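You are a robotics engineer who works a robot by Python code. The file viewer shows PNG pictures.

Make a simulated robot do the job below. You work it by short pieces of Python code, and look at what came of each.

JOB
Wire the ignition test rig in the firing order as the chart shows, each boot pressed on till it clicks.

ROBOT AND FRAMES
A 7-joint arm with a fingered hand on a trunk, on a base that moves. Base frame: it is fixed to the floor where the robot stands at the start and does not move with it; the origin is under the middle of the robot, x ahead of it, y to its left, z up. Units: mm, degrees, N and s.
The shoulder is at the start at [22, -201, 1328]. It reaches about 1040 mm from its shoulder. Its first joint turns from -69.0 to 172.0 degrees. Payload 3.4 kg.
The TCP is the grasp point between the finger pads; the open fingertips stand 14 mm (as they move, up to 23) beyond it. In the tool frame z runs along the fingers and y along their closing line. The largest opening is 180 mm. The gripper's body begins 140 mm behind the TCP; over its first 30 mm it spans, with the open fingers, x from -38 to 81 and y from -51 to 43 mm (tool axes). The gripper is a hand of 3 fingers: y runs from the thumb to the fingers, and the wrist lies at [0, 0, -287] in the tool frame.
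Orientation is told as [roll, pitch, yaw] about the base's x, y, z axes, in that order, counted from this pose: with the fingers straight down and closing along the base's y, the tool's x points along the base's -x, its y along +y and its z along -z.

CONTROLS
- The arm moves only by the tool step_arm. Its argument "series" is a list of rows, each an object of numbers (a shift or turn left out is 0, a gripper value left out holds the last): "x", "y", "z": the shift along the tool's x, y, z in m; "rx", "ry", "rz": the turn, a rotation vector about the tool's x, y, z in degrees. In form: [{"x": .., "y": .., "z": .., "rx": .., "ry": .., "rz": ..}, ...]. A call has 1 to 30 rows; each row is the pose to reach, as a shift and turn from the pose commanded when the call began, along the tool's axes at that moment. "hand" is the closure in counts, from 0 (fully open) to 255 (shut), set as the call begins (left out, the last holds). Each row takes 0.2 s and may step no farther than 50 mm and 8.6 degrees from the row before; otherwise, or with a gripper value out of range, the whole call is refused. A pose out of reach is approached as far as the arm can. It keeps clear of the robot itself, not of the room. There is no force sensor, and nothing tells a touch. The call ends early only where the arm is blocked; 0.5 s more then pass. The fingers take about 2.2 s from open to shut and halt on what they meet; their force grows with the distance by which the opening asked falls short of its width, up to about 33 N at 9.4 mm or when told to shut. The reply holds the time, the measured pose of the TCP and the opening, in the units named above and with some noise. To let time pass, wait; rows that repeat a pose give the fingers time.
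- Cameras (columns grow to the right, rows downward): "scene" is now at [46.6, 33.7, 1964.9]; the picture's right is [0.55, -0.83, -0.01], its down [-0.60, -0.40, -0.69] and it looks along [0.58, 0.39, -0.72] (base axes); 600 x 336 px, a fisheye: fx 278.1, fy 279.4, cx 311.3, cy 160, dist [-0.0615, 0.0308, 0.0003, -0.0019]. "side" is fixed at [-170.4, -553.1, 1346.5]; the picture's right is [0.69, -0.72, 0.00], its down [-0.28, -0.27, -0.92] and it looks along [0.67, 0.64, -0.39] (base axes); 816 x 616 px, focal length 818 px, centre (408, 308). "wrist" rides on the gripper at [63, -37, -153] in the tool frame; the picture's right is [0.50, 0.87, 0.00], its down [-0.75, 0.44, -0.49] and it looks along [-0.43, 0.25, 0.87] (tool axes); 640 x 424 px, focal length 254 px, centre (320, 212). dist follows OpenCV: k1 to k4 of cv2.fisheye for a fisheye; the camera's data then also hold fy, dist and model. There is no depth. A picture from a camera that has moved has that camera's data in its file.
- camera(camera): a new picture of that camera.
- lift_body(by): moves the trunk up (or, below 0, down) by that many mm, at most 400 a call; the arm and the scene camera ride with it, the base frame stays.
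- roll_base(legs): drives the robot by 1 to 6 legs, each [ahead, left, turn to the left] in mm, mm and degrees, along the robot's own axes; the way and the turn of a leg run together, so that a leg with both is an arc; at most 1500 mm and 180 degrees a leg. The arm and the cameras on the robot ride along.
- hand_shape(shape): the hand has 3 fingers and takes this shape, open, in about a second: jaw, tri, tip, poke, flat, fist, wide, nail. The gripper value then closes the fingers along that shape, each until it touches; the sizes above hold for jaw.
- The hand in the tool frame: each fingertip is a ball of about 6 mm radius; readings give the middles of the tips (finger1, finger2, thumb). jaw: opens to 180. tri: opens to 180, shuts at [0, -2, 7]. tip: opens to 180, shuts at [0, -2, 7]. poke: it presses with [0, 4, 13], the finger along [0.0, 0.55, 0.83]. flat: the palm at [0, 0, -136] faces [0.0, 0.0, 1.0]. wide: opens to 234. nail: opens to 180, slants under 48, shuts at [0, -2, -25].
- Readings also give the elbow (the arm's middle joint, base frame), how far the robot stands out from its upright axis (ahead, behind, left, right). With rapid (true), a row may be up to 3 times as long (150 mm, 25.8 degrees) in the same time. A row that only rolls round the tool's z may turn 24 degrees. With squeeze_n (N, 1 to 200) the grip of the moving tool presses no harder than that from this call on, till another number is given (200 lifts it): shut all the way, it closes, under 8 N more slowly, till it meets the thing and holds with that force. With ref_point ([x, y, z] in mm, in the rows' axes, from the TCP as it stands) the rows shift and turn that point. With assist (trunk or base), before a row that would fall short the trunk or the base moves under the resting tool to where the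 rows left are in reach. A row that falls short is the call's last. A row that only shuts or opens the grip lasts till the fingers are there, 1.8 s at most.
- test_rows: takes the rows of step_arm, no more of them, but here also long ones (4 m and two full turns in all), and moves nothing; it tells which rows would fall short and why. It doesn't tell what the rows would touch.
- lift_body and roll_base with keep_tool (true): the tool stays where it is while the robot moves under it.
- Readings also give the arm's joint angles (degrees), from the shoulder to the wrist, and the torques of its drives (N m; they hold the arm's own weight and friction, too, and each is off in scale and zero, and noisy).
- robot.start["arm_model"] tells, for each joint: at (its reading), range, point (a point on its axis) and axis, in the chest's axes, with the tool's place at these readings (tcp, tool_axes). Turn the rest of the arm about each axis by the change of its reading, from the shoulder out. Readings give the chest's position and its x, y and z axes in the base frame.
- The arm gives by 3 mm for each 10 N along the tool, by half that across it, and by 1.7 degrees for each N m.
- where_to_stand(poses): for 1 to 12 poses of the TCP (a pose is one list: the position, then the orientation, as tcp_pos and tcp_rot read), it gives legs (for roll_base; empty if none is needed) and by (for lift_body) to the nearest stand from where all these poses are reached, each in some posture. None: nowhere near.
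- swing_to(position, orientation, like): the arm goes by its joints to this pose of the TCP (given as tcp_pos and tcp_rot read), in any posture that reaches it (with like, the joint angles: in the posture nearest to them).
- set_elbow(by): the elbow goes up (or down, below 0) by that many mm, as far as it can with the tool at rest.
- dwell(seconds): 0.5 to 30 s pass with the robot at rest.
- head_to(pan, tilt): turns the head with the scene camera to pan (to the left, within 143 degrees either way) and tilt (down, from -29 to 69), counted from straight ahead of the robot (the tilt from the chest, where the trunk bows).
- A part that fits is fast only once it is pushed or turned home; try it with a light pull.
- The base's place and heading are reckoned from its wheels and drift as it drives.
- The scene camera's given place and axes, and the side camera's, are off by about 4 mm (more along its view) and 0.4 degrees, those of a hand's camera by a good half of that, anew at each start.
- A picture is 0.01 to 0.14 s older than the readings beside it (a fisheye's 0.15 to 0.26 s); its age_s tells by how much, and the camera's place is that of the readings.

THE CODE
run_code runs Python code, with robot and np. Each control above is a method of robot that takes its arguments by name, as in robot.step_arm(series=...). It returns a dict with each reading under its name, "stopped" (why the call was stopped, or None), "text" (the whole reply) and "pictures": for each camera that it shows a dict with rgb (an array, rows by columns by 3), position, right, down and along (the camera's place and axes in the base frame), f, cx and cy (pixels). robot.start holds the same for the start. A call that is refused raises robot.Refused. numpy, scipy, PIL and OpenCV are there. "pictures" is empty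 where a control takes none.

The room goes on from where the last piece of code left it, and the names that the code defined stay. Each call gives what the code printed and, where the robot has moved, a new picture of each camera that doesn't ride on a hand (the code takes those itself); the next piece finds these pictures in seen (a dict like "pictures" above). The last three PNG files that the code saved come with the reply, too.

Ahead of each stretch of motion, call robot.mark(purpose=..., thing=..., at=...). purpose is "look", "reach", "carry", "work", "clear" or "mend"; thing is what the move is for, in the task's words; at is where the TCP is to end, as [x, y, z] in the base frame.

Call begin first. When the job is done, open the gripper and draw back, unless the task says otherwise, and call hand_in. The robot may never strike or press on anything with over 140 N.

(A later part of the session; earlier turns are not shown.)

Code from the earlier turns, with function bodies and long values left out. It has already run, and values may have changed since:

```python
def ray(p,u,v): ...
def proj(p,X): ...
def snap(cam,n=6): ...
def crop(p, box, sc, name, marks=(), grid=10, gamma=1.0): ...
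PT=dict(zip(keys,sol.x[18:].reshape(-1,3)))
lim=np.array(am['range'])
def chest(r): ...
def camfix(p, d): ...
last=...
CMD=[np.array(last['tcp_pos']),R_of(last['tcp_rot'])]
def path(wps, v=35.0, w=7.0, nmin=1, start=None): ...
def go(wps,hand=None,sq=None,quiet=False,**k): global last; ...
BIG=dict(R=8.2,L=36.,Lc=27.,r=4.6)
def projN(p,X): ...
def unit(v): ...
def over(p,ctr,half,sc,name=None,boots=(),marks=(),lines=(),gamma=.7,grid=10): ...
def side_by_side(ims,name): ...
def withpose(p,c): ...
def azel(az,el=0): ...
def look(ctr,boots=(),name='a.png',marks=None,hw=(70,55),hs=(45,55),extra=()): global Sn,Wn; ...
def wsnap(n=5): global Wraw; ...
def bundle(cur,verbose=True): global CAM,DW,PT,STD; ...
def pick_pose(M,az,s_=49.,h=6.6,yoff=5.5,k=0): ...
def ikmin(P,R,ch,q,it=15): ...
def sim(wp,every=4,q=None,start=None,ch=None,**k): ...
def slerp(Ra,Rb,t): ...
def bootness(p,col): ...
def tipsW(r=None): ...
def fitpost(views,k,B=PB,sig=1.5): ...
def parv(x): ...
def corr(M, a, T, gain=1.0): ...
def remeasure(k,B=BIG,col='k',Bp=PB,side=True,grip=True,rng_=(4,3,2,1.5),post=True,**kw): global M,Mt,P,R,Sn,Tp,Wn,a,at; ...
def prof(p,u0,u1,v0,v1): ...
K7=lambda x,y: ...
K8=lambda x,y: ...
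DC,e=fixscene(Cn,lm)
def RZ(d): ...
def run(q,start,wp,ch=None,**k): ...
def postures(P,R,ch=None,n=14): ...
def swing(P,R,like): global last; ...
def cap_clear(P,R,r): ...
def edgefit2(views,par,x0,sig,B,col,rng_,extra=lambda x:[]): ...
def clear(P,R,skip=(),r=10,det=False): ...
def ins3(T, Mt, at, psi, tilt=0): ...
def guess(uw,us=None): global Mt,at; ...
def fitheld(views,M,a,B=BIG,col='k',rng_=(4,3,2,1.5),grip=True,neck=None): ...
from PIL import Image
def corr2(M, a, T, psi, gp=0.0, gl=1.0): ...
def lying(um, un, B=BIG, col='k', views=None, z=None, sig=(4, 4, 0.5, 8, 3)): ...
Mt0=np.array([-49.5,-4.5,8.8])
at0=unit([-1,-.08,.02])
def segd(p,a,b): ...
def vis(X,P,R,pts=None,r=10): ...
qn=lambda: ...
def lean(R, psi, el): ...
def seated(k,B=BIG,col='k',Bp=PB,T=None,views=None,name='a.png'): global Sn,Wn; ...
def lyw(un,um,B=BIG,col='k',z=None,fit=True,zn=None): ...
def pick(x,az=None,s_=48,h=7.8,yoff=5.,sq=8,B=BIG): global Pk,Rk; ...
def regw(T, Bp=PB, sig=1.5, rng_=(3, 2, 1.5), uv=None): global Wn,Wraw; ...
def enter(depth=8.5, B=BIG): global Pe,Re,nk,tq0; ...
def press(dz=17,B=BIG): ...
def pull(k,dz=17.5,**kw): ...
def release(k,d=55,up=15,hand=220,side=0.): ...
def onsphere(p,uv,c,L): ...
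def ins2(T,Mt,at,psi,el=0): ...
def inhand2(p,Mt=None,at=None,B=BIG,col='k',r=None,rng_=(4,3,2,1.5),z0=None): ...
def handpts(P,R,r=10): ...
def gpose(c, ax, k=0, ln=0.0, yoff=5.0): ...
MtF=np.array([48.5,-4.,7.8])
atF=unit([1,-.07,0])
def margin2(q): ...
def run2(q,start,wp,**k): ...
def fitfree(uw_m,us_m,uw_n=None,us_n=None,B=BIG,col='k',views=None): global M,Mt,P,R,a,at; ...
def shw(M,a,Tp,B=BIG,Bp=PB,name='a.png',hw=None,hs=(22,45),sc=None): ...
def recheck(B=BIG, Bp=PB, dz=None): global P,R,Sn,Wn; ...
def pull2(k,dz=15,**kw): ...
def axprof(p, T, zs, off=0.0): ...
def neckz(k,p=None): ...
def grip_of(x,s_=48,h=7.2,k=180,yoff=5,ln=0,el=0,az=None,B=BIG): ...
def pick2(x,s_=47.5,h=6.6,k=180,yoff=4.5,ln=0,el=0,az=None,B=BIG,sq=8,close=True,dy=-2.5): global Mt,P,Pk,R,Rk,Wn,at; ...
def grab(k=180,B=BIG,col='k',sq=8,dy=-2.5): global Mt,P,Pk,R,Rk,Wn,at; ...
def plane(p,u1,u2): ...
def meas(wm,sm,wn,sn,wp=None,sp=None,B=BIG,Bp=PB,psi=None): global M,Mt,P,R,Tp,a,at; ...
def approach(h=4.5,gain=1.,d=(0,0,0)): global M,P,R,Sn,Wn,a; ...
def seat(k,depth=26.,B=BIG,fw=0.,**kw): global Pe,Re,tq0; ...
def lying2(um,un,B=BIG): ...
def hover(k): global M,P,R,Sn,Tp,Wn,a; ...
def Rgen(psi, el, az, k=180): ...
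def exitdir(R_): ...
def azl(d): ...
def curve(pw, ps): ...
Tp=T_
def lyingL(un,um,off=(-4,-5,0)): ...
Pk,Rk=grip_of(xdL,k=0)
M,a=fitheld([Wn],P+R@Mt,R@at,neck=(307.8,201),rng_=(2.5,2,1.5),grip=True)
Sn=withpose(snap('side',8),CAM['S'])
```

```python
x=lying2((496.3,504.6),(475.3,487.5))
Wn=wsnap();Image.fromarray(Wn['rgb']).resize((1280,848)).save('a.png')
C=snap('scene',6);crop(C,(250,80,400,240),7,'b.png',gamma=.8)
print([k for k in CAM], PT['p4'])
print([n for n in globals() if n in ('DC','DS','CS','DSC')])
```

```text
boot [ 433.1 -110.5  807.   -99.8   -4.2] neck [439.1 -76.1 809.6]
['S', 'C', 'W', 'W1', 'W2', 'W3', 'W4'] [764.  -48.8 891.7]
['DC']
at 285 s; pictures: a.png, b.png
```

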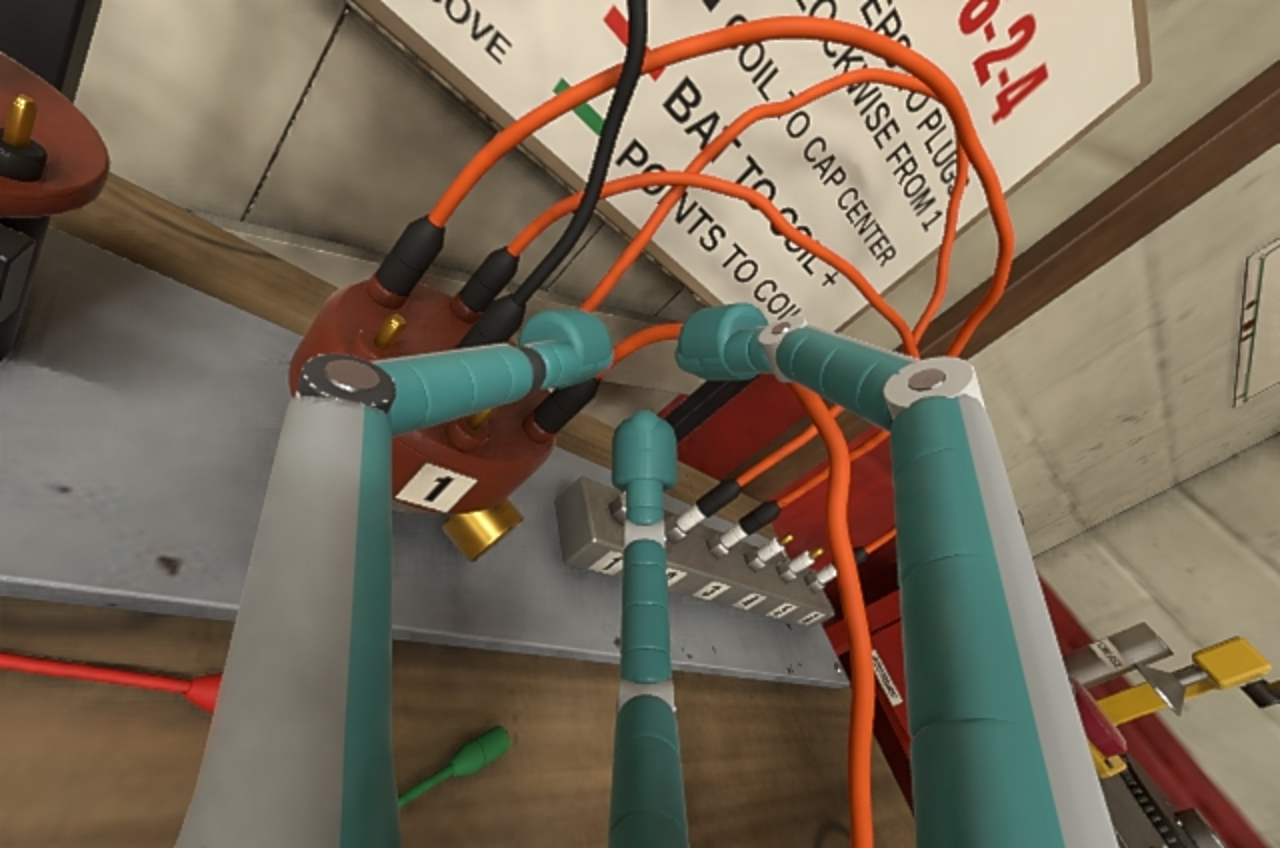

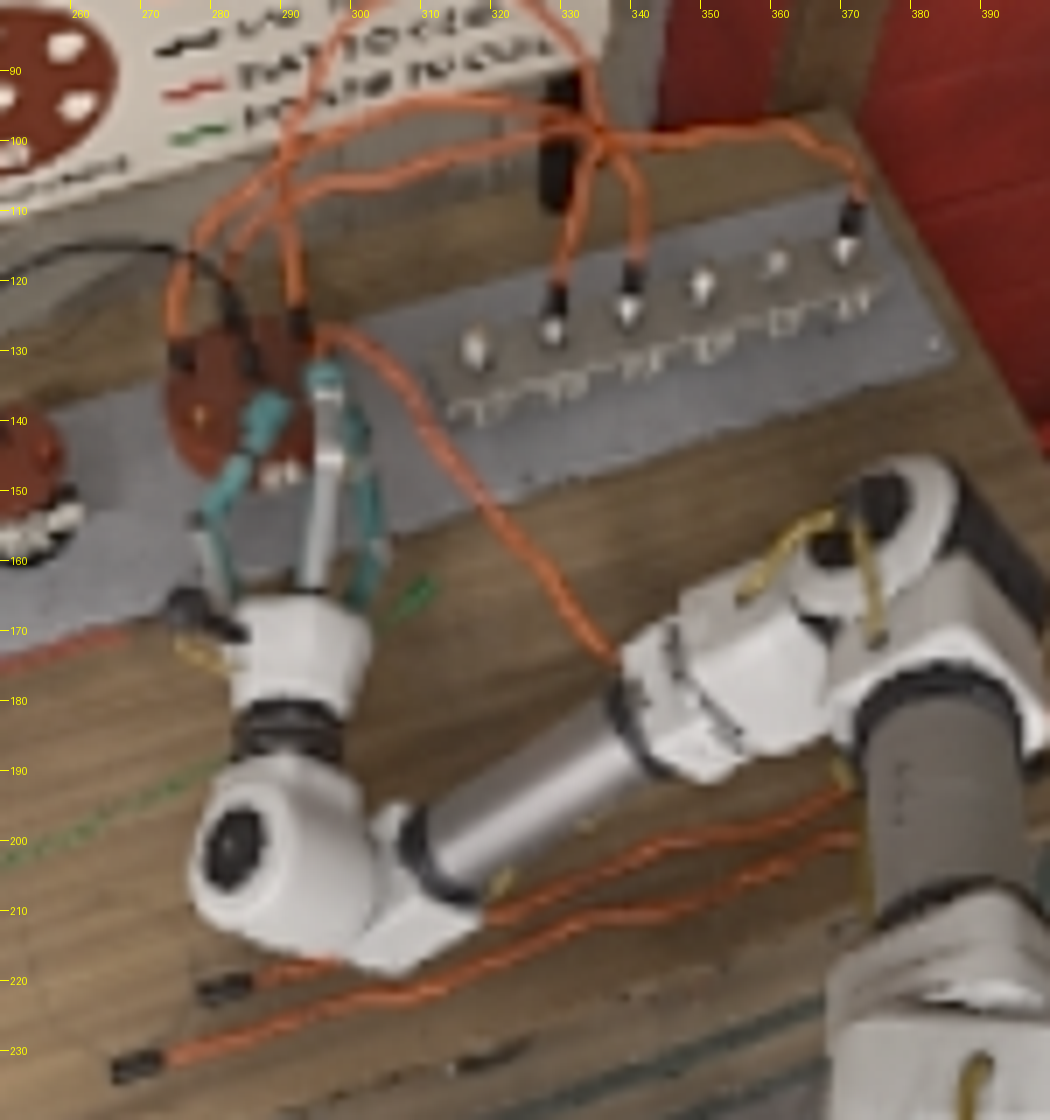

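```python
ps=[(441.5,251),(440,235),(435,219),(427,219),(415,238),(406,262),(401,300),(400,360),(407,395),(425,432),(445,460),(475,487)]
cv=curve([(330,167),(400,193),(412,215),(418,250),(425,300),(430,360),(430,420)],ps);print(cv.round())
print(lim)
for k in (180,0):
  for az in (-100,-108,-115):
    Pk_,Rk_=grip_of(x,k=k,h=7.5,az=az)
    for el in (50,):
        Pm=np.array([560,130,1040.]);Rm=lean(slerp(CMD[1],Rk_,.5),-15,el)
        wps=[(CMD[0]+[-45,15,25],slerp(CMD[1],Rm,.25)),(Pm,Rm),(Pk_+[15,25,110],slerp(Rm,Rk_,.8)),(Pk_+[0,0,28],Rk_)]
        q,info,pts=run2(qn(),CMD,wps);print(k,az,q.round(),info,'vis',vis(x[:3],wps[-1][0],Rk_,pts))
        T=PT['p4']+[0,0,14];Mt_,at_=(MtF,atF) if k==180 else (Mt0,at0)
        Pi,Ri=ins3(T,Mt_,at_,-20,0)
        w2=[(Pk_+[0,0,45],Rk_),(np.array([560,-90,940.]),lean(slerp(Rk_,Ri,.4),-20,55)),(Pi+[-50,0,15],slerp(Rk_,Ri,.9)),(Pi,Ri)]
        q2,info,pts=run2(q,wps[-1],w2);print('    ->',q2.round(),info,'vis',vis(PT['p4'],Pi,Ri,pts),clear(Pi-[0,0,30],Ri,skip=('p4',)))
print(MtF,atF,Mt0,at0)
```

```text
[[ 721.  233.  983.]
 [ 675.  207. 1013.]
 [ 656.  203. 1011.]
 [ 636.  197. 1001.]
 [ 611.  187.  986.]
 [ 584.  172.  966.]
 [ 558.  153.  941.]]
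[[ -66.  170.]
 [ -23.  147.]
 [-147.  147.]
 [   2.  144.]
 [-164.  164.]
 [-115.  115.]
 [-172.  172.]]
180 -100 [  62.   83.  -93.  115.   73.  -64. -134.] {'mg': 1, 'mx': 8, 'err': 0.0, 'q6': 64, 'ez': 1181, 'tot': 355} vis (np.float64(43.0), 201)
    -> [ 44.  56. -88.  76. -51. -60.  54.] {'mg': 22, 'mx': 14, 'err': 0.0, 'q6': 37, 'ez': 1154, 'tot': 507} vis (np.float64(18.2), 158) [('p3', 18.0), ('blk', 34.2), ('table', 35.6)]
180 -108 [  60.   83.  -90.  115.   73.  -64. -126.] {'mg': 1, 'mx': 8, 'err': 0.0, 'q6': 64, 'ez': 1180, 'tot': 364} vis (np.float64(43.9), 200)
    -> [ 43.  56. -86.  76. -51. -59.  53.] {'mg': 22, 'mx': 14, 'err': 0.0, 'q6': 38, 'ez': 1151, 'tot': 493} vis (np.float64(18.2), 158) [('p3', 18.0), ('blk', 34.2), ('table', 35.6)]
180 -115 [  59.   83.  -88.  114.   73.  -65. -119.] {'mg': 1, 'mx': 7, 'err': 0.0, 'q6': 65, 'ez': 1178, 'tot': 373} vis (np.float64(44.7), 200)
    -> [ 42.  55. -85.  76. -52. -59.  53.] {'mg': 22, 'mx': 14, 'err': 0.0, 'q6': 39, 'ez': 1148, 'tot': 483} vis (np.float64(18.2), 159) [('p3', 18.0), ('blk', 34.2), ('table', 35.6)]
0 -100 [ 170.  132. -147.   21. -164. -115. -172.] {'mg': -10, 'mx': 344, 'err': 1387.1, 'q6': 55, 'ez': 1026, 'tot': 5108} vis (np.float64(42.9), 69)
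    -> [-66. 145.  20.  98. 164.  87.  61.] {'mg': 0, 'mx': 307, 'err': 303.8, 'q6': 0, 'ez': 1414, 'tot': 1524} vis (np.float64(11.1), 182) [('p3', 10.1), ('blk', 43.1), ('p2', 45.0)]
0 -108 [  73.  139.  -93.  144.  164.   73. -115.] {'mg': 0, 'mx': 144, 'err': 673.4, 'q6': 29, 'ez': 1190, 'tot': 1465} vis (np.float64(41.9), 227)
    -> [   4.    8.   28.   94.  164.   21. -115.] {'mg': 0, 'mx': 141, 'err': 620.0, 'q6': 21, 'ez': 954, 'tot': 872} vis (np.float64(11.1), 152) [('p3', 10.1), ('blk', 43.1), ('p2', 45.0)]
0 -115 [ 170.  144. -147.  114.   38. -113.   33.] {'mg': 0, 'mx': 114, 'err': 464.0, 'q6': 46, 'ez': 1017, 'tot': 1382} vis (np.float64(40.9), 130)
    -> [  8.  28.  -9.  75. -83. -23. 172.] {'mg': 0, 'mx': 30, 'err': 207.7, 'q6': 23, 'ez': 994, 'tot': 871} vis (np.float64(11.1), 158) [('p3', 10.1), ('blk', 43.1), ('p2', 45.0)]
[48.5 -4.   7.8] [ 1.  -0.1  0. ] [-49.5  -4.5   8.8] [-1.  -0.1  0. ]
at 285 s; pictures: none, as the robot has not moved
```

```python
Cf=camfix(C,DC)
def curve2(Va,pw,ps,r=(30,1500)):
    out=[];ps=np.array(ps,float)
    for uv in pw:
        o,dd=ray(Va,*uv);X=o+np.arange(r[0],r[1],.5)[:,None]*dd;u=projN(Sn,X)
        ds=np.min([segd(u,ps[i],ps[i+1]) for i in range(len(ps)-1)],0);out.append(X[ds.argmin()])
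    return np.array(out)
print(proj(Cf,PT['p4']),proj(Cf,PT['t5']))
cv2_=curve2(Cf,[(305,132),(312,142),(320,153),(328,162),(337,174)],ps[3:],(900,1400));print(cv2_.round())
cab=np.vstack([PT['t4']+[0,0,22],cv,[510,90,885],[465,5,830],[439,-76,810]])
def dens(c,n=8): return np.vstack([np.linspace(c[i],c[i+1],n) for i in range(len(c)-1)])
def cabclear(wps,cab,start=None,q=None,skip=0,**k):
    D=dens(cab);q=qn() if q is None else q;ch=chest(last);o=[]
    for P_,R_ in path(wps,start=start,**k):
        q,e,pts=ikmin(P_,R_,ch,q,4);f=handpts(P_,R_,10)
        dh=(np.linalg.norm(f[:,None,:3]-D[None],axis=2)-f[:,3:4]).min()
        arm=np.vstack([np.linspace(pts[3],pts[5],12),np.linspace(pts[5],P_-R_[:,2]*170,6)])
        da=np.linalg.norm(arm[:,None]-D[None],axis=2).min()-60
        o.append((round(float(dh)),round(float(da))))
    return o
Pk_,Rk_=grip_of(x,k=180,h=7.5,az=-102)
Pm=np.array([545,150,1045.]);Rm=lean(slerp(CMD[1],Rk_,.5),-25,45)
wps=[(CMD[0]+[-55,10,40],lean(slerp(CMD[1],Rm,.25),-22,10)),(Pm,Rm),(Pk_+[15,25,140],slerp(Rm,Rk_,.8)),(Pk_+[0,0,28],Rk_)]
sim(wps,every=2);print(cabclear(wps,cab));print(run2(qn(),CMD,wps)[1])
```

```text
[350.8 116.8] [278.2 138.7]
[[ 670.  209. 1014.]
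 [ 626.  194.  996.]
 [ 585.  173.  964.]
 [ 552.  148.  931.]
 [ 519.  113.  857.]]
    [661. 259. 989.] [  68.   30. -126.  105.  -20. -107. -152.] wrist [ 391.  357. 1008.] elbow [ 370.   42. 1183.]
    [ 614.  265. 1021.] [  67.   33. -119.  119.  -15. -114. -149.] wrist [ 353.  372. 1078.] elbow [ 361.   26. 1182.]
    [ 588.  246. 1033.] [  65.   39. -111.  129.   -9. -114. -144.] wrist [ 342.  352. 1135.] elbow [ 340.   -6. 1185.]
    [ 570.  208. 1041.] [  64.   48. -103.  138.    1. -109. -140.] wrist [ 345.  307. 1189.] elbow [ 306.  -54. 1201.]
    [ 553.  165. 1045.] [  64.   58.  -93.  143.   15. -103. -135.] wrist [ 356.  254. 1234.] elbow [ 263.  -98. 1227.]
    [ 530.  123. 1042.] [  64.   67.  -85.  144.   31.  -98. -131.] wrist [ 378.  200. 1263.] elbow [ 220. -130. 1253.]
    [ 504.   70. 1026.] [  64.   77.  -80.  144.   45.  -90. -129.] wrist [ 384.  141. 1277.] elbow [ 168. -156. 1282.]
    [477.  13. 999.] [  63.   84.  -78.  139.   57.  -83. -129.] wrist [ 399.   70. 1270.] elbow [ 122. -169. 1305.]
    [453. -35. 958.] [  62.   88.  -79.  130.   68.  -77. -131.] wrist [ 417.   -1. 1241.] elbow [ 100. -173. 1314.]
    [441. -56. 893.] [  58.   86.  -82.  122.   71.  -70. -132.] wrist [ 429.  -43. 1180.] elbow [ 107. -171. 1304.]
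    [437. -62. 842.] [  55.   83.  -85.  115.   73.  -65. -132.] wrist [ 437.  -62. 1129.] elbow [ 122. -168. 1289.]
 end [  55.   83.  -85.  115.   73.  -65. -132.] n 21 max step 8 err 13.3 wrist [ 437.  -62. 1129.] elbow [ 122. -168. 1289.]
[(39, 110), (51, 138), (59, 158), (61, 168), (60, 173), (57, 176), (56, 178), (60, 181), (68, 185), (78, 191), (89, 196), (101, 200), (111, 205), (119, 210), (124, 214), (123, 216), (115, 212), (92, 196), (62, 173), (32, 148), (16, 134)]
{'mg': 0, 'mx': 8, 'err': 13.4, 'q6': 65, 'ez': 1182, 'tot': 383}
at 285 s; pictures: none, as the robot has not moved
```

```python
cab=np.vstack([PT['t4']+[0,0,22],cv,[519,105,870],[470,10,820],[439,-76,810]])
import itertools
res=[]
for pm,el,ps_ in itertools.product([(590,140,1040),(570,130,1010),(600,120,1050),(540,130,990)],(45,60),(-20,-40)):
    Pm=np.array(pm,float);Rm=lean(slerp(CMD[1],Rk_,.5),ps_,el)
    wps=[(CMD[0]+[-40,5,30],lean(slerp(CMD[1],Rm,.3),-20,16)),(Pm,Rm),(Pk_+[25,25,110],slerp(Rm,Rk_,.8)),(Pk_+[0,0,28],Rk_)]
    cc=cabclear(wps,cab);print(pm,el,ps_,run2(qn(),CMD,wps)[1],min(c[0] for c in cc[:-2]))
```

```text
(590, 140, 1040) 45 -20 {'mg': 5, 'mx': 7, 'err': 0.0, 'q6': 64, 'ez': 1184, 'tot': 337} 26
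(590, 140, 1040) 45 -40 {'mg': 5, 'mx': 7, 'err': 0.0, 'q6': 66, 'ez': 1185, 'tot': 355} 26
(590, 140, 1040) 60 -20 {'mg': 9, 'mx': 8, 'err': 0.0, 'q6': 64, 'ez': 1184, 'tot': 341} 29
(590, 140, 1040) 60 -40 {'mg': 9, 'mx': 8, 'err': 0.0, 'q6': 65, 'ez': 1184, 'tot': 340} 29
(570, 130, 1010) 45 -20 {'mg': 4, 'mx': 7, 'err': 0.0, 'q6': 64, 'ez': 1185, 'tot': 338} 16
(570, 130, 1010) 45 -40 {'mg': 7, 'mx': 7, 'err': 0.0, 'q6': 65, 'ez': 1185, 'tot': 353} 14
(570, 130, 1010) 60 -20 {'mg': 8, 'mx': 8, 'err': 0.0, 'q6': 64, 'ez': 1184, 'tot': 334} 16
(570, 130, 1010) 60 -40 {'mg': 9, 'mx': 8, 'err': 0.0, 'q6': 65, 'ez': 1185, 'tot': 333} 16
(600, 120, 1050) 45 -20 {'mg': 7, 'mx': 7, 'err': 0.0, 'q6': 64, 'ez': 1184, 'tot': 335} 26
(600, 120, 1050) 45 -40 {'mg': 8, 'mx': 7, 'err': 0.0, 'q6': 65, 'ez': 1184, 'tot': 343} 26
(600, 120, 1050) 60 -20 {'mg': 9, 'mx': 9, 'err': 0.0, 'q6': 64, 'ez': 1184, 'tot': 345} 28
(600, 120, 1050) 60 -40 {'mg': 9, 'mx': 9, 'err': 0.0, 'q6': 65, 'ez': 1184, 'tot': 342} 28
(540, 130, 990) 45 -20 {'mg': 2, 'mx': 8, 'err': 0.0, 'q6': 64, 'ez': 1185, 'tot': 350} 21
(540, 130, 990) 45 -40 {'mg': 5, 'mx': 7, 'err': 0.0, 'q6': 65, 'ez': 1185, 'tot': 364} 23
(540, 130, 990) 60 -20 {'mg': 5, 'mx': 8, 'err': 0.0, 'q6': 64, 'ez': 1185, 'tot': 334} 23
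(540, 130, 990) 60 -40 {'mg': 8, 'mx': 7, 'err': 0.0, 'q6': 65, 'ez': 1185, 'tot': 339} 22
at 285 s; pictures: none, as the robot has not moved
```

```python
Pm=np.array((590,140,1045.));Rm=lean(slerp(CMD[1],Rk_,.5),-30,60)
wps=[(CMD[0]+[-42,8,32],lean(slerp(CMD[1],Rm,.3),-20,18)),(Pm,Rm),(Pk_+[25,25,110],slerp(Rm,Rk_,.8)),(Pk_+[0,0,28],Rk_)]
robot.mark(purpose='reach',thing='free boot of the lead from tower 4',at=Pk_.round().tolist())
go(wps,hand=218)
look(x[:3]-azel(x[3])*30,boots=[(x[:3],azel(x[3]),BIG)])
print(proj(Wn,x[:3]),proj(Wn,x[:3]-azel(x[3])*35))
```

```text
t 289.9 n 23 tcp [436.5, -62.5, 840.2] err [-0.4 -0.3 -1.7] [0.1 0.1 0. ] w 26.4 tips [[16.7, 9.8, 6.9], [-17.0, 9.6, 6.9], [0.0, -19.8, 7.5]] q [  51.   83.  -80.  116.   72.  -66. -131.]
[344.8 117.6] [321.2 161.2]
at 290 s; pictures: scene, side, a.png
```

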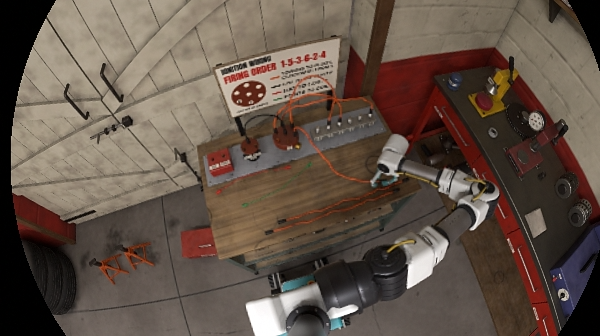

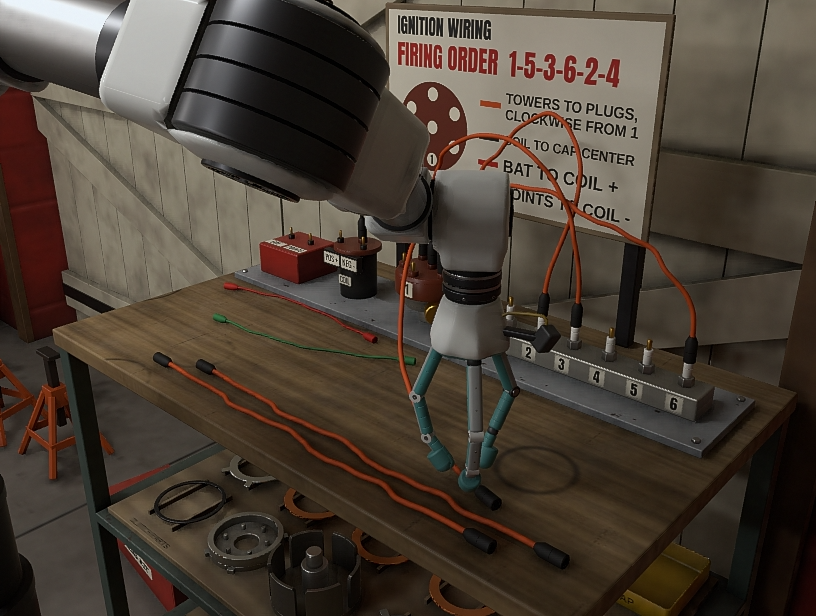

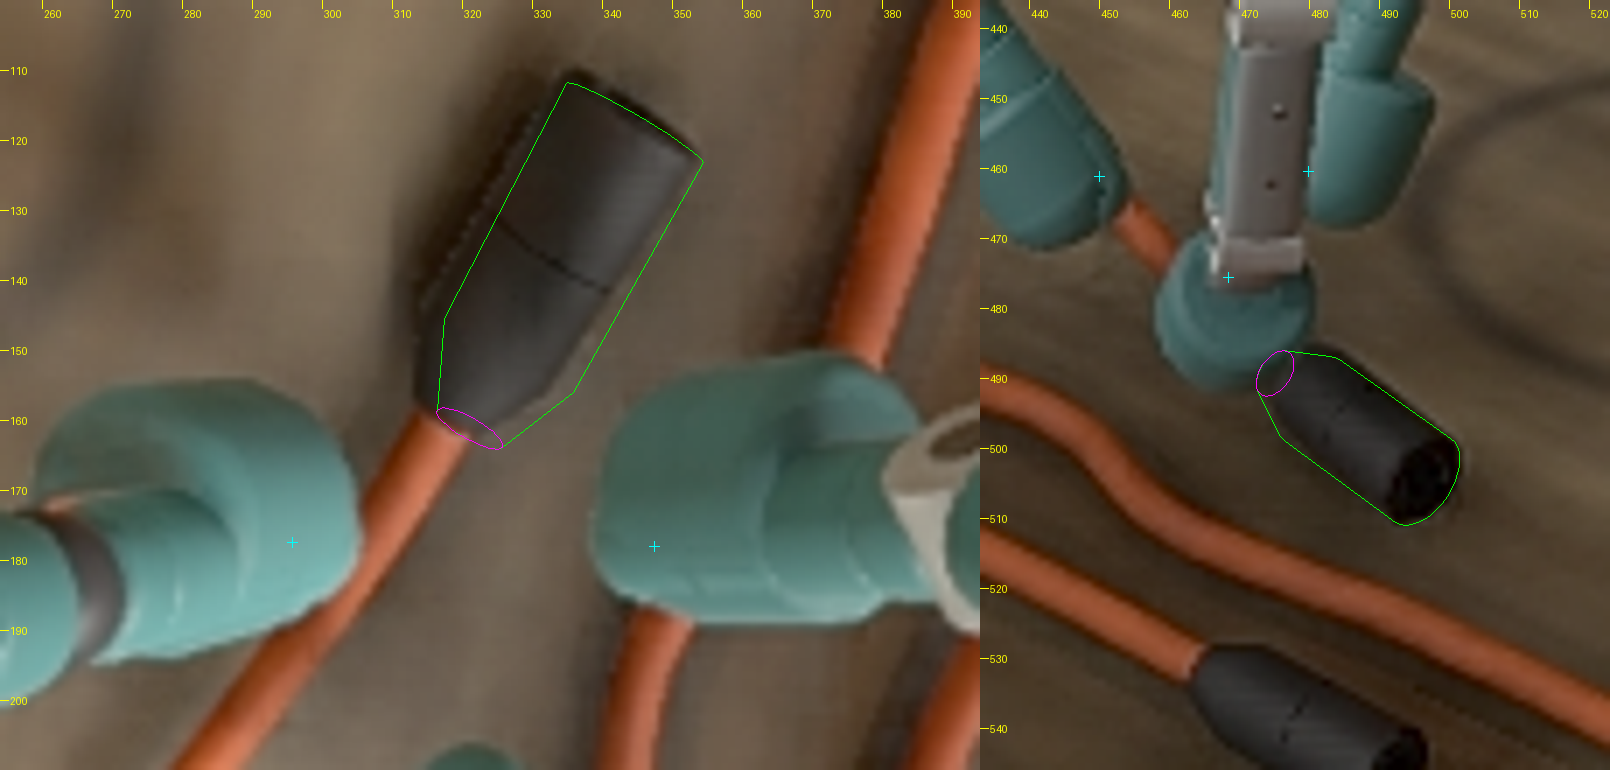

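```python
x=lyw((317.5,159.6),(344,116.8),zn=808.5)
pick2(x,k=180,h=7.0,az=x[3]-3)
```

```text
neck [442.2 -76.8 808.5] mouth [ 433.8 -110.8  807. ] len 35.1 az -103.8
edges [135] res 0.3 [ 434.6 -111.4  807.1 -101.    -0.5]
E [-1.8 -2.8  0.3]
t 291.1 n 4 tcp [442.6, -60.3, 813.8] err [1.  0.7 0.8] [ 0.2 -0.   0.4] w 27.1 tips [[16.7, 9.8, 6.9], [-17.0, 9.6, 6.9], [-0.6, -19.4, 7.1]] q [  50.   81.  -81.  113.   70.  -64. -130.]
[9.04, 8.87, 6.51, -0.26, -0.74, 0.13, -0.16]
t 293.5 n 9 tcp [444.2, -61.5, 814.5] err [0.1 0.1 1.5] [ 0.1 -0.1 -0.2] w 4.5 tips [[8.6, 6.1, 6.6], [-6.3, 6.7, 6.5], [0.4, -8.6, 6.7]] q [  50.   80.  -81.  112.   70.  -64. -129.]
edges [105] res 0.34 in hand: mouth [48.  -5.2  8.5] axis [99.7 -6.5  4.8] at grip [ 0.  -2.1  6.2]
[-0.2 -1.   2.2] [7.64, 9.09, 4.82, 1.48, -0.4, 0.16, -0.04]
at 294 s; pictures: scene, side, a.png
```

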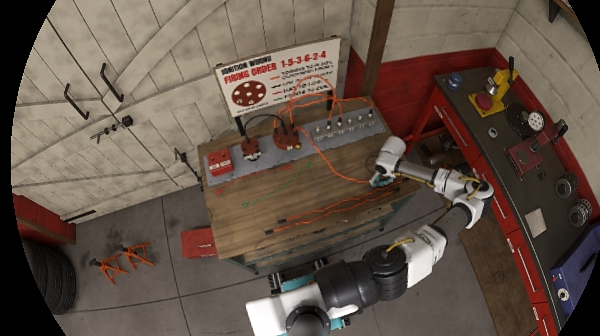

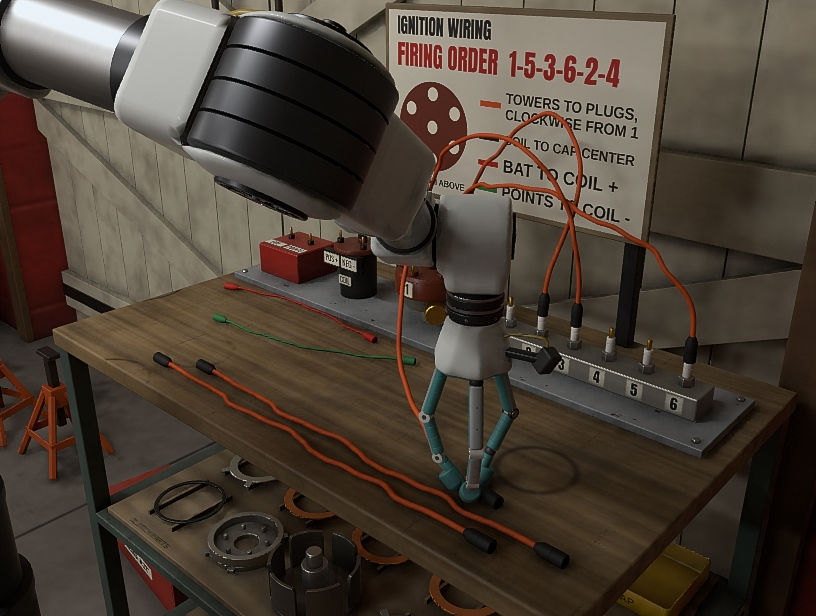

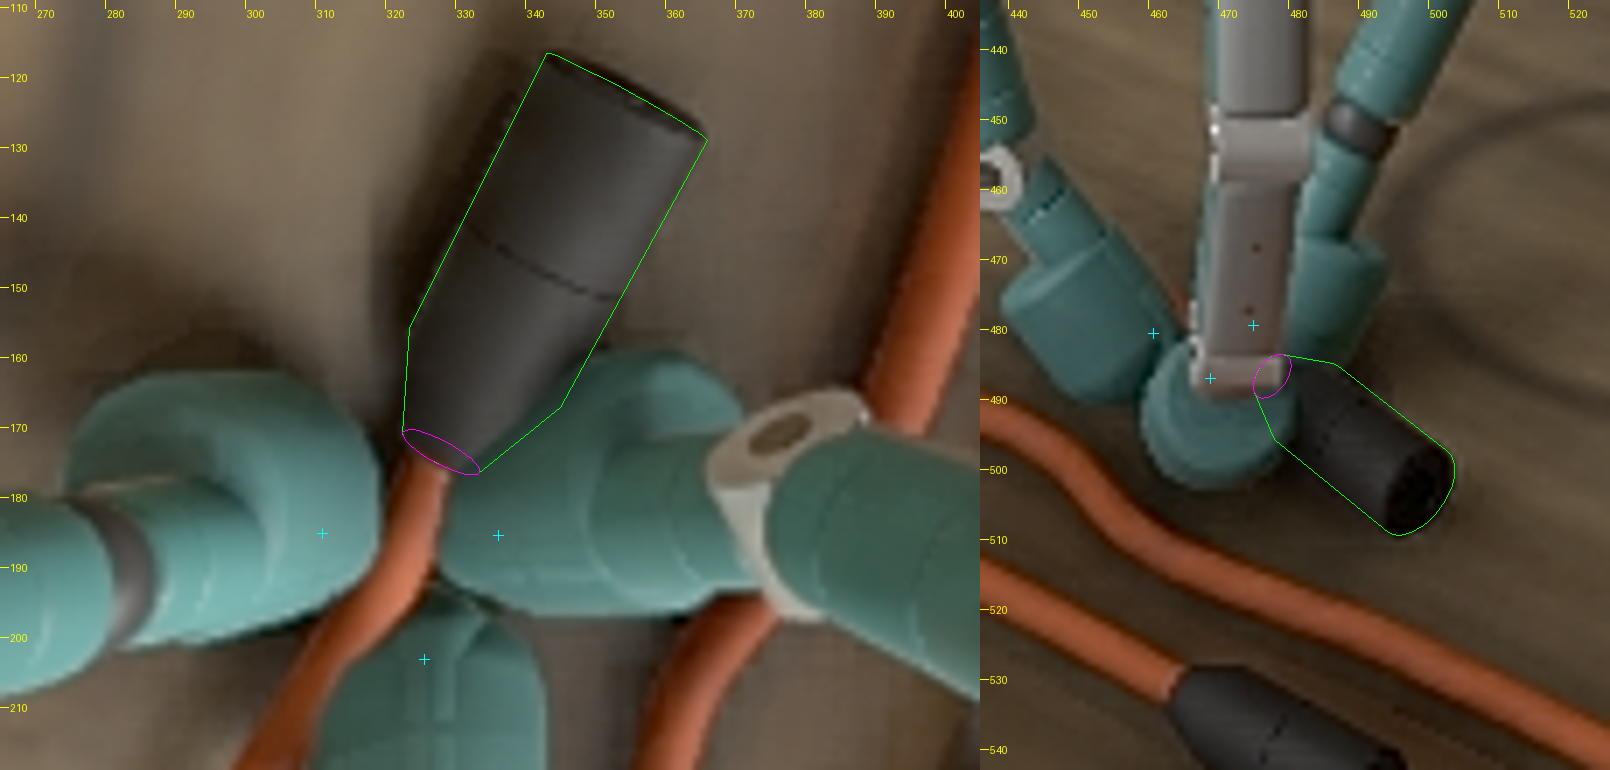

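```python
Mt=np.array([47.5,-10.,14.]);at=unit(Mt-[0,-1,7])
for psi in (-25,-20,-10,0):
  for tilt in (0,5):
    Pi,Ri=ins3(PT['p4']+[0,0,14],Mt,at,psi,tilt)
    w2=[(Pk+[0,0,45],Rk),(np.array([570,-60,935.]),lean(slerp(Rk,Ri,.4),-20,55)),(Pi+[-50,12,15],slerp(Rk,Ri,.9)),(Pi,Ri)]
    q2,info,pts=run2(qn(),CMD,w2);print(psi,tilt,Pi.round(),q2.round(),info,'vis',vis(PT['p4'],Pi,Ri,pts),clear(Pi-[0,0,30],Ri,skip=('p4',)),np.degrees(np.arcsin(-Ri[2,2])).round())
```

```text
-25 0 [758. -45. 956.] [ 34.  54. -68.  82. -41. -55.  41.] {'mg': 21, 'mx': 11, 'err': 0.0, 'q6': 44, 'ez': 1126, 'tot': 466} vis (np.float64(25.8), 171) [('p3', 12.6), ('blk', 45.9), ('p5', 48.1)] 8.0
-25 5 [762. -47. 956.] [ 35.  55. -68.  85. -32. -53.  34.] {'mg': 21, 'mx': 10, 'err': 0.0, 'q6': 44, 'ez': 1135, 'tot': 443} vis (np.float64(29.0), 168) [('p3', 11.7), ('p5', 46.2), ('blk', 50.9)] 13.0
-20 0 [758. -46. 956.] [ 32.  56. -66.  82. -45. -48.  44.] {'mg': 21, 'mx': 12, 'err': 0.0, 'q6': 38, 'ez': 1134, 'tot': 480} vis (np.float64(21.2), 154) [('p3', 16.5), ('p5', 46.8), ('blk', 47.0)] 8.0
-20 5 [762. -47. 956.] [ 33.  57. -66.  85. -36. -46.  37.] {'mg': 21, 'mx': 11, 'err': 0.0, 'q6': 38, 'ez': 1142, 'tot': 455} vis (np.float64(25.1), 151) [('p3', 15.4), ('p5', 45.2), ('blk', 51.4)] 13.0
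-10 0 [757. -47. 956.] [ 28.  60. -60.  78. -61. -34.  57.] {'mg': 21, 'mx': 17, 'err': 0.0, 'q6': 24, 'ez': 1144, 'tot': 532} vis (np.float64(11.1), 115) [('p3', 23.3), ('p5', 43.5), ('blk', 48.6)] 8.0
-10 5 [762. -48. 956.] [ 28.  60. -58.  81. -48. -30.  44.] {'mg': 21, 'mx': 15, 'err': 0.0, 'q6': 24, 'ez': 1147, 'tot': 501} vis (np.float64(18.2), 113) [('p3', 22.1), ('p5', 42.3), ('blk', 52.2)] 13.0
0 0 [757. -48. 956.] [  18.   58.  -36.   73. -106.  -13.   91.] {'mg': 21, 'mx': 33, 'err': 0.1, 'q6': 5, 'ez': 1129, 'tot': 694} vis (np.float64(8.2), 73) [('p3', 28.8), ('p5', 39.1), ('blk', 49.5)] 8.0
0 5 [762. -48. 956.] [ 10.  46. -18.  75. -63.  -1.  32.] {'mg': 21, 'mx': 23, 'err': 0.0, 'q6': 1, 'ez': 1066, 'tot': 613} vis (np.float64(17.7), 70) [('p3', 27.5), ('p5', 38.6), ('blk', 52.9)] 13.0
at 294 s; pictures: none, as the robot has not moved
```

```python
Pi,Ri=ins3(PT['p4']+[0,0,14],Mt,at,-20,0)
w2=[(Pk+[3,0,45],Rk),(np.array([570,-58,935.]),lean(slerp(Rk,Ri,.4),-22,55)),(Pi+[-50,8,15],slerp(Rk,Ri,.9)),(Pi,Ri)]
robot.mark(purpose='carry',thing='orange lead to plug 4',at=Pi.round().tolist())
go(w2,v=25,w=5.5);hover('p4');shw(M,a,Tp)
print(proj(Wn,M),proj(Sn,M),proj(Wn,M-a*35),proj(Sn,M-a*35),proj(Wn,Tp),proj(Sn,Tp))
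```

```text
t 300.6 n 28 tcp [758.0, -45.2, 955.8] err [0.2 0.4 0.1] [-0.1 -0.1 -0. ] w 4.5 tips [[8.4, 5.4, 7.9], [-3.6, 7.9, 7.4], [-0.2, -8.9, 7.8]] q [ 34.  57. -70.  84. -44. -50.  44.]
[346.5 117.7] [612.9 319.3] [327.4 171.5] [615.5 295.5] [356.1  94.8] [611.9 328.2]
at 303 s; pictures: scene, side, a.png
```

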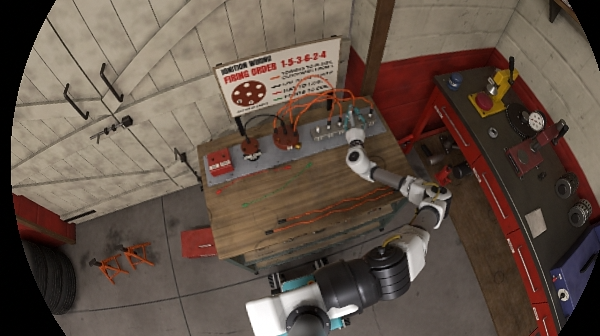

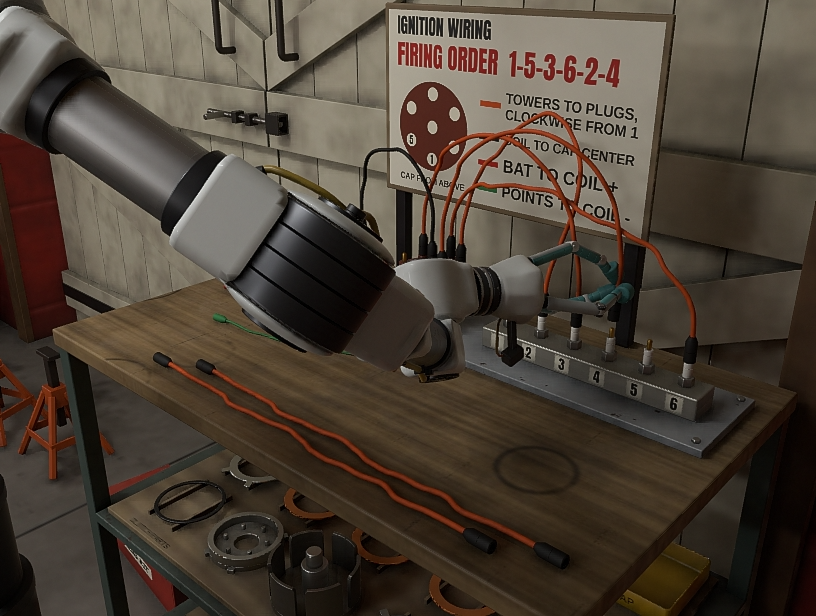

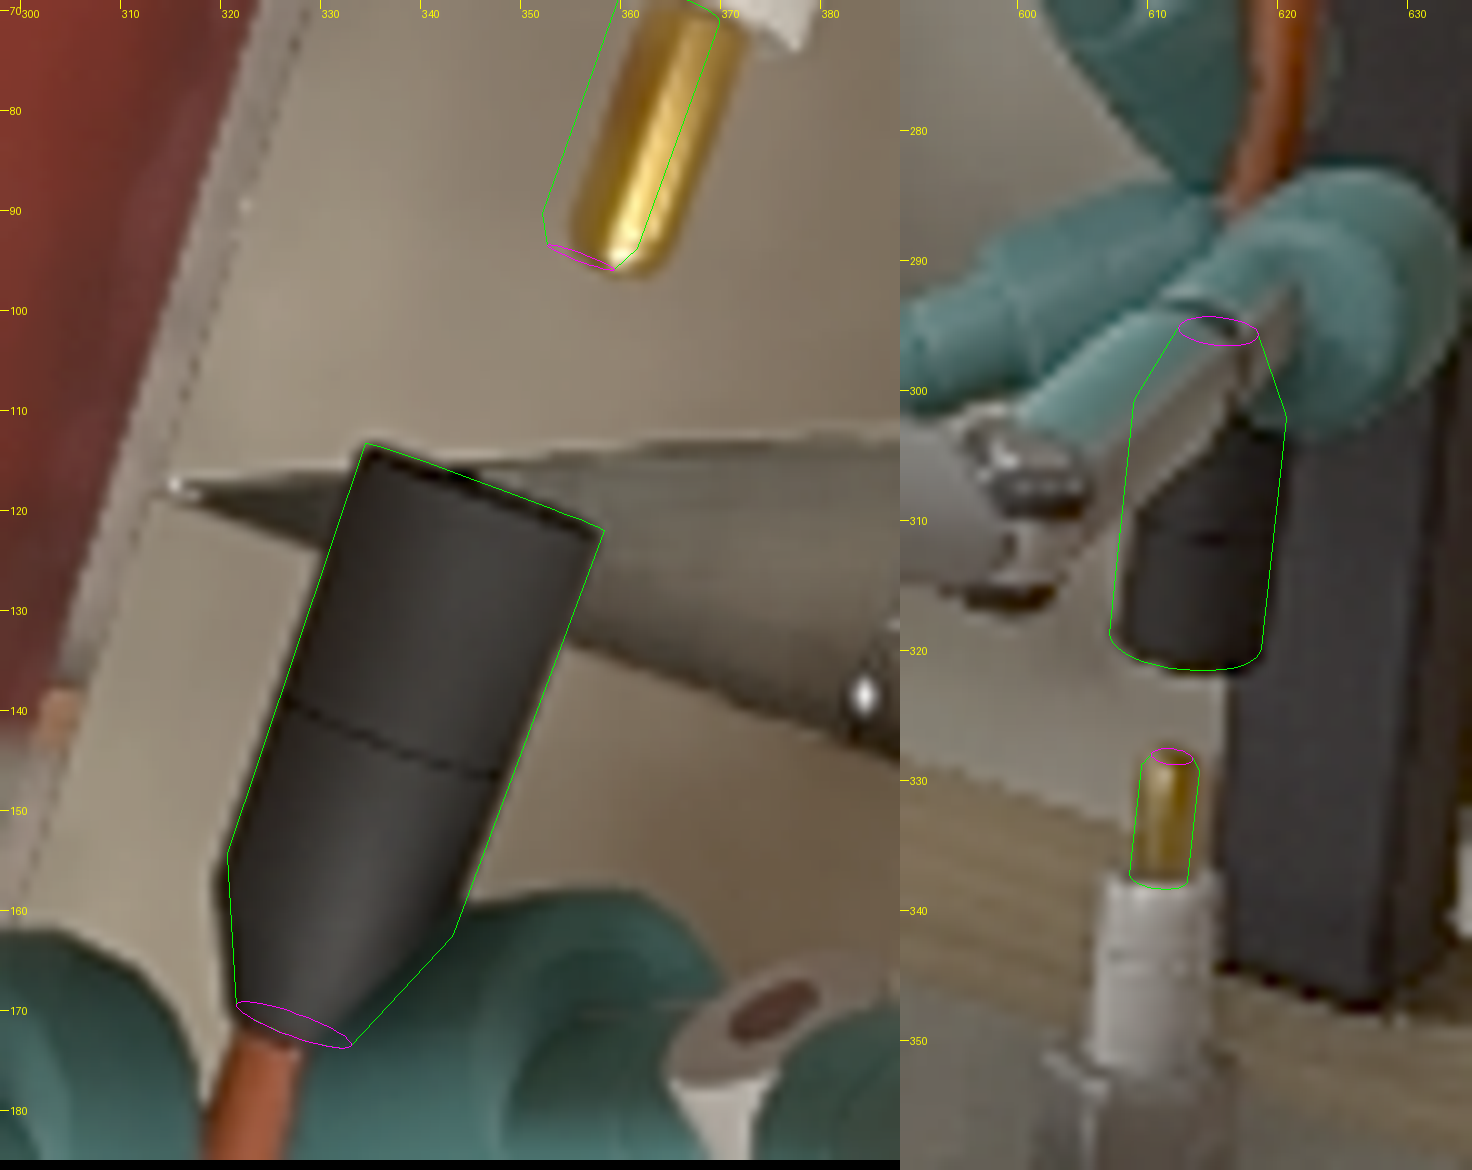

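```python
meas((346.0,118.2),(613.3,319.6),(325.8,172.0),(616.2,295.7),(359.3,95.6),(611.6,328.0))
```

```text
mouth-post [-2.8 -2.6 14.4] post [765.9 -47.3 891.2] res [array([-0.1, -0.6]), array([-0.1, -0.3])] [array([-0. , -0.4]), array([-0. , -0.2])] 
lean along/left [0.3 1.2] tool mouth [ 47.3 -10.4  14.1] neck [13.2 -4.6  9. ]
at 303 s; pictures: a.png
```

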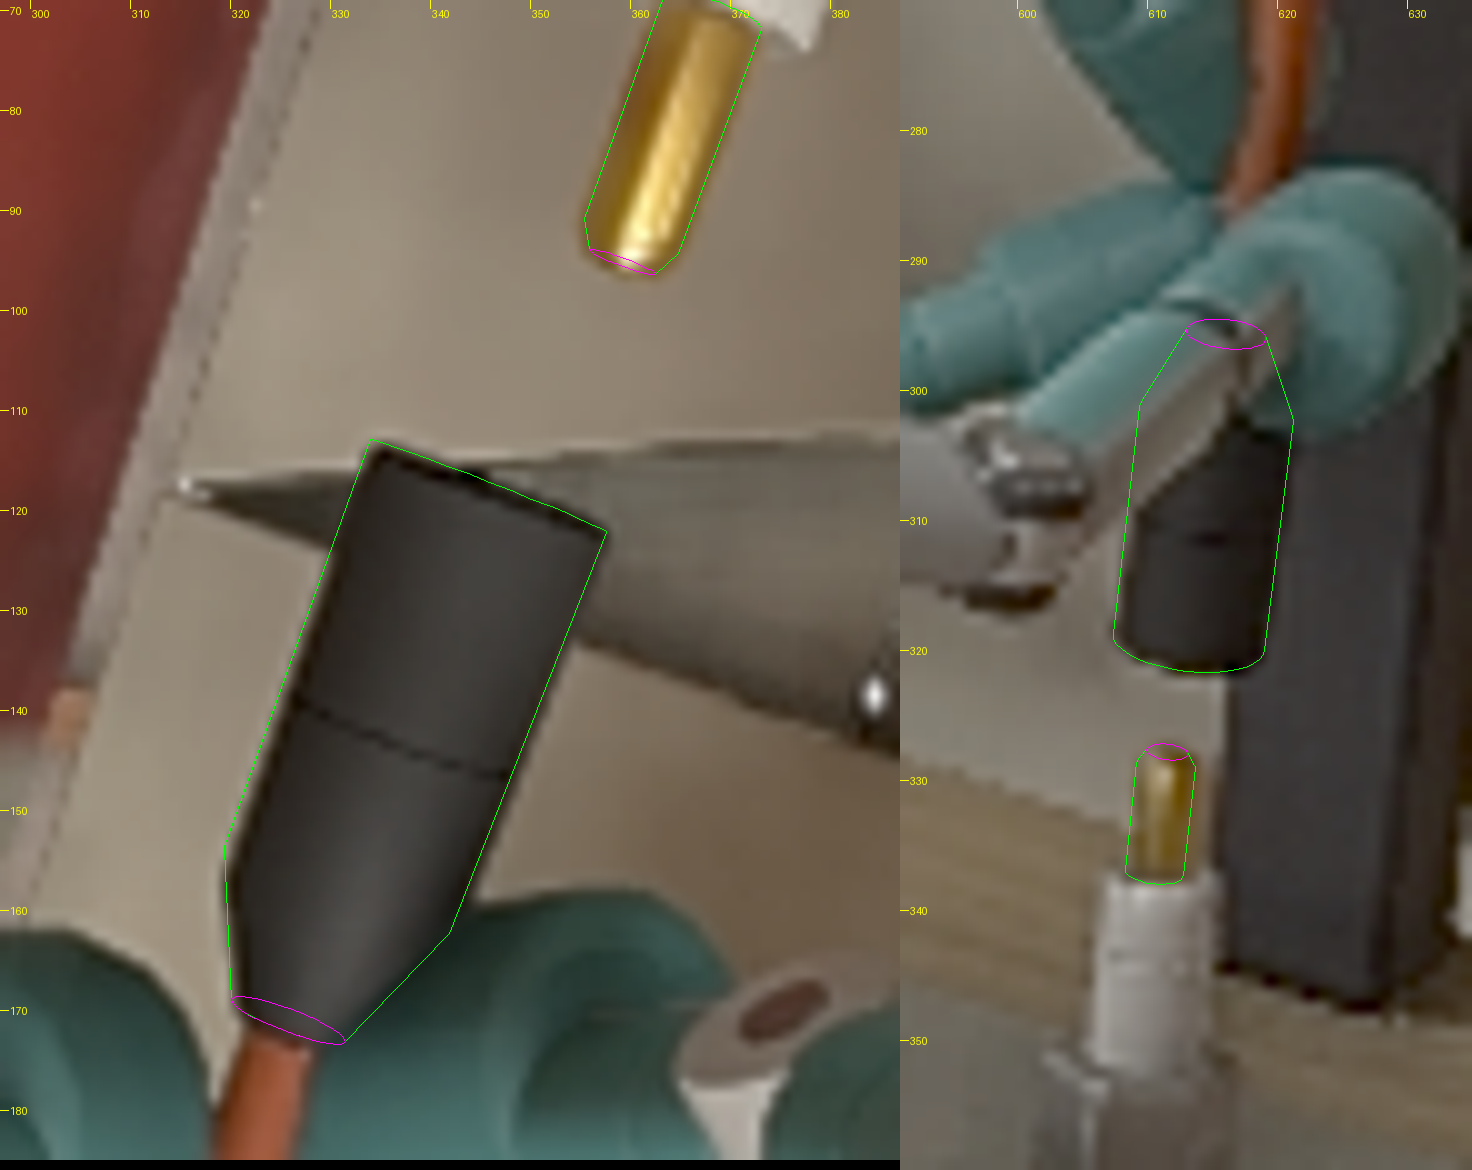

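```python
approach(); shw(M,a,Tp); print(proj(Wn,M),proj(Sn,M),proj(Wn,M-a*35),proj(Sn,M-a*35),proj(Wn,Tp),proj(Sn,Tp))
```

```text
t 307.4 n 4 tcp [760.8, -43.1, 946.0] err [-0.5 -1.   0.2] [ 0.2 -0.  -0.1] w 5.2 tips [[8.0, 3.9, 6.8], [-3.1, 6.6, 5.9], [0.6, -9.0, 6.9]] q [ 34.  56. -70.  82. -44. -50.  44.]
[345.9 117.6] [611.9 324.6] [325.8 171. ] [614.5 301. ] [348.5 109.5] [611.6 327.8]
at 310 s; pictures: scene, side, a.png
```

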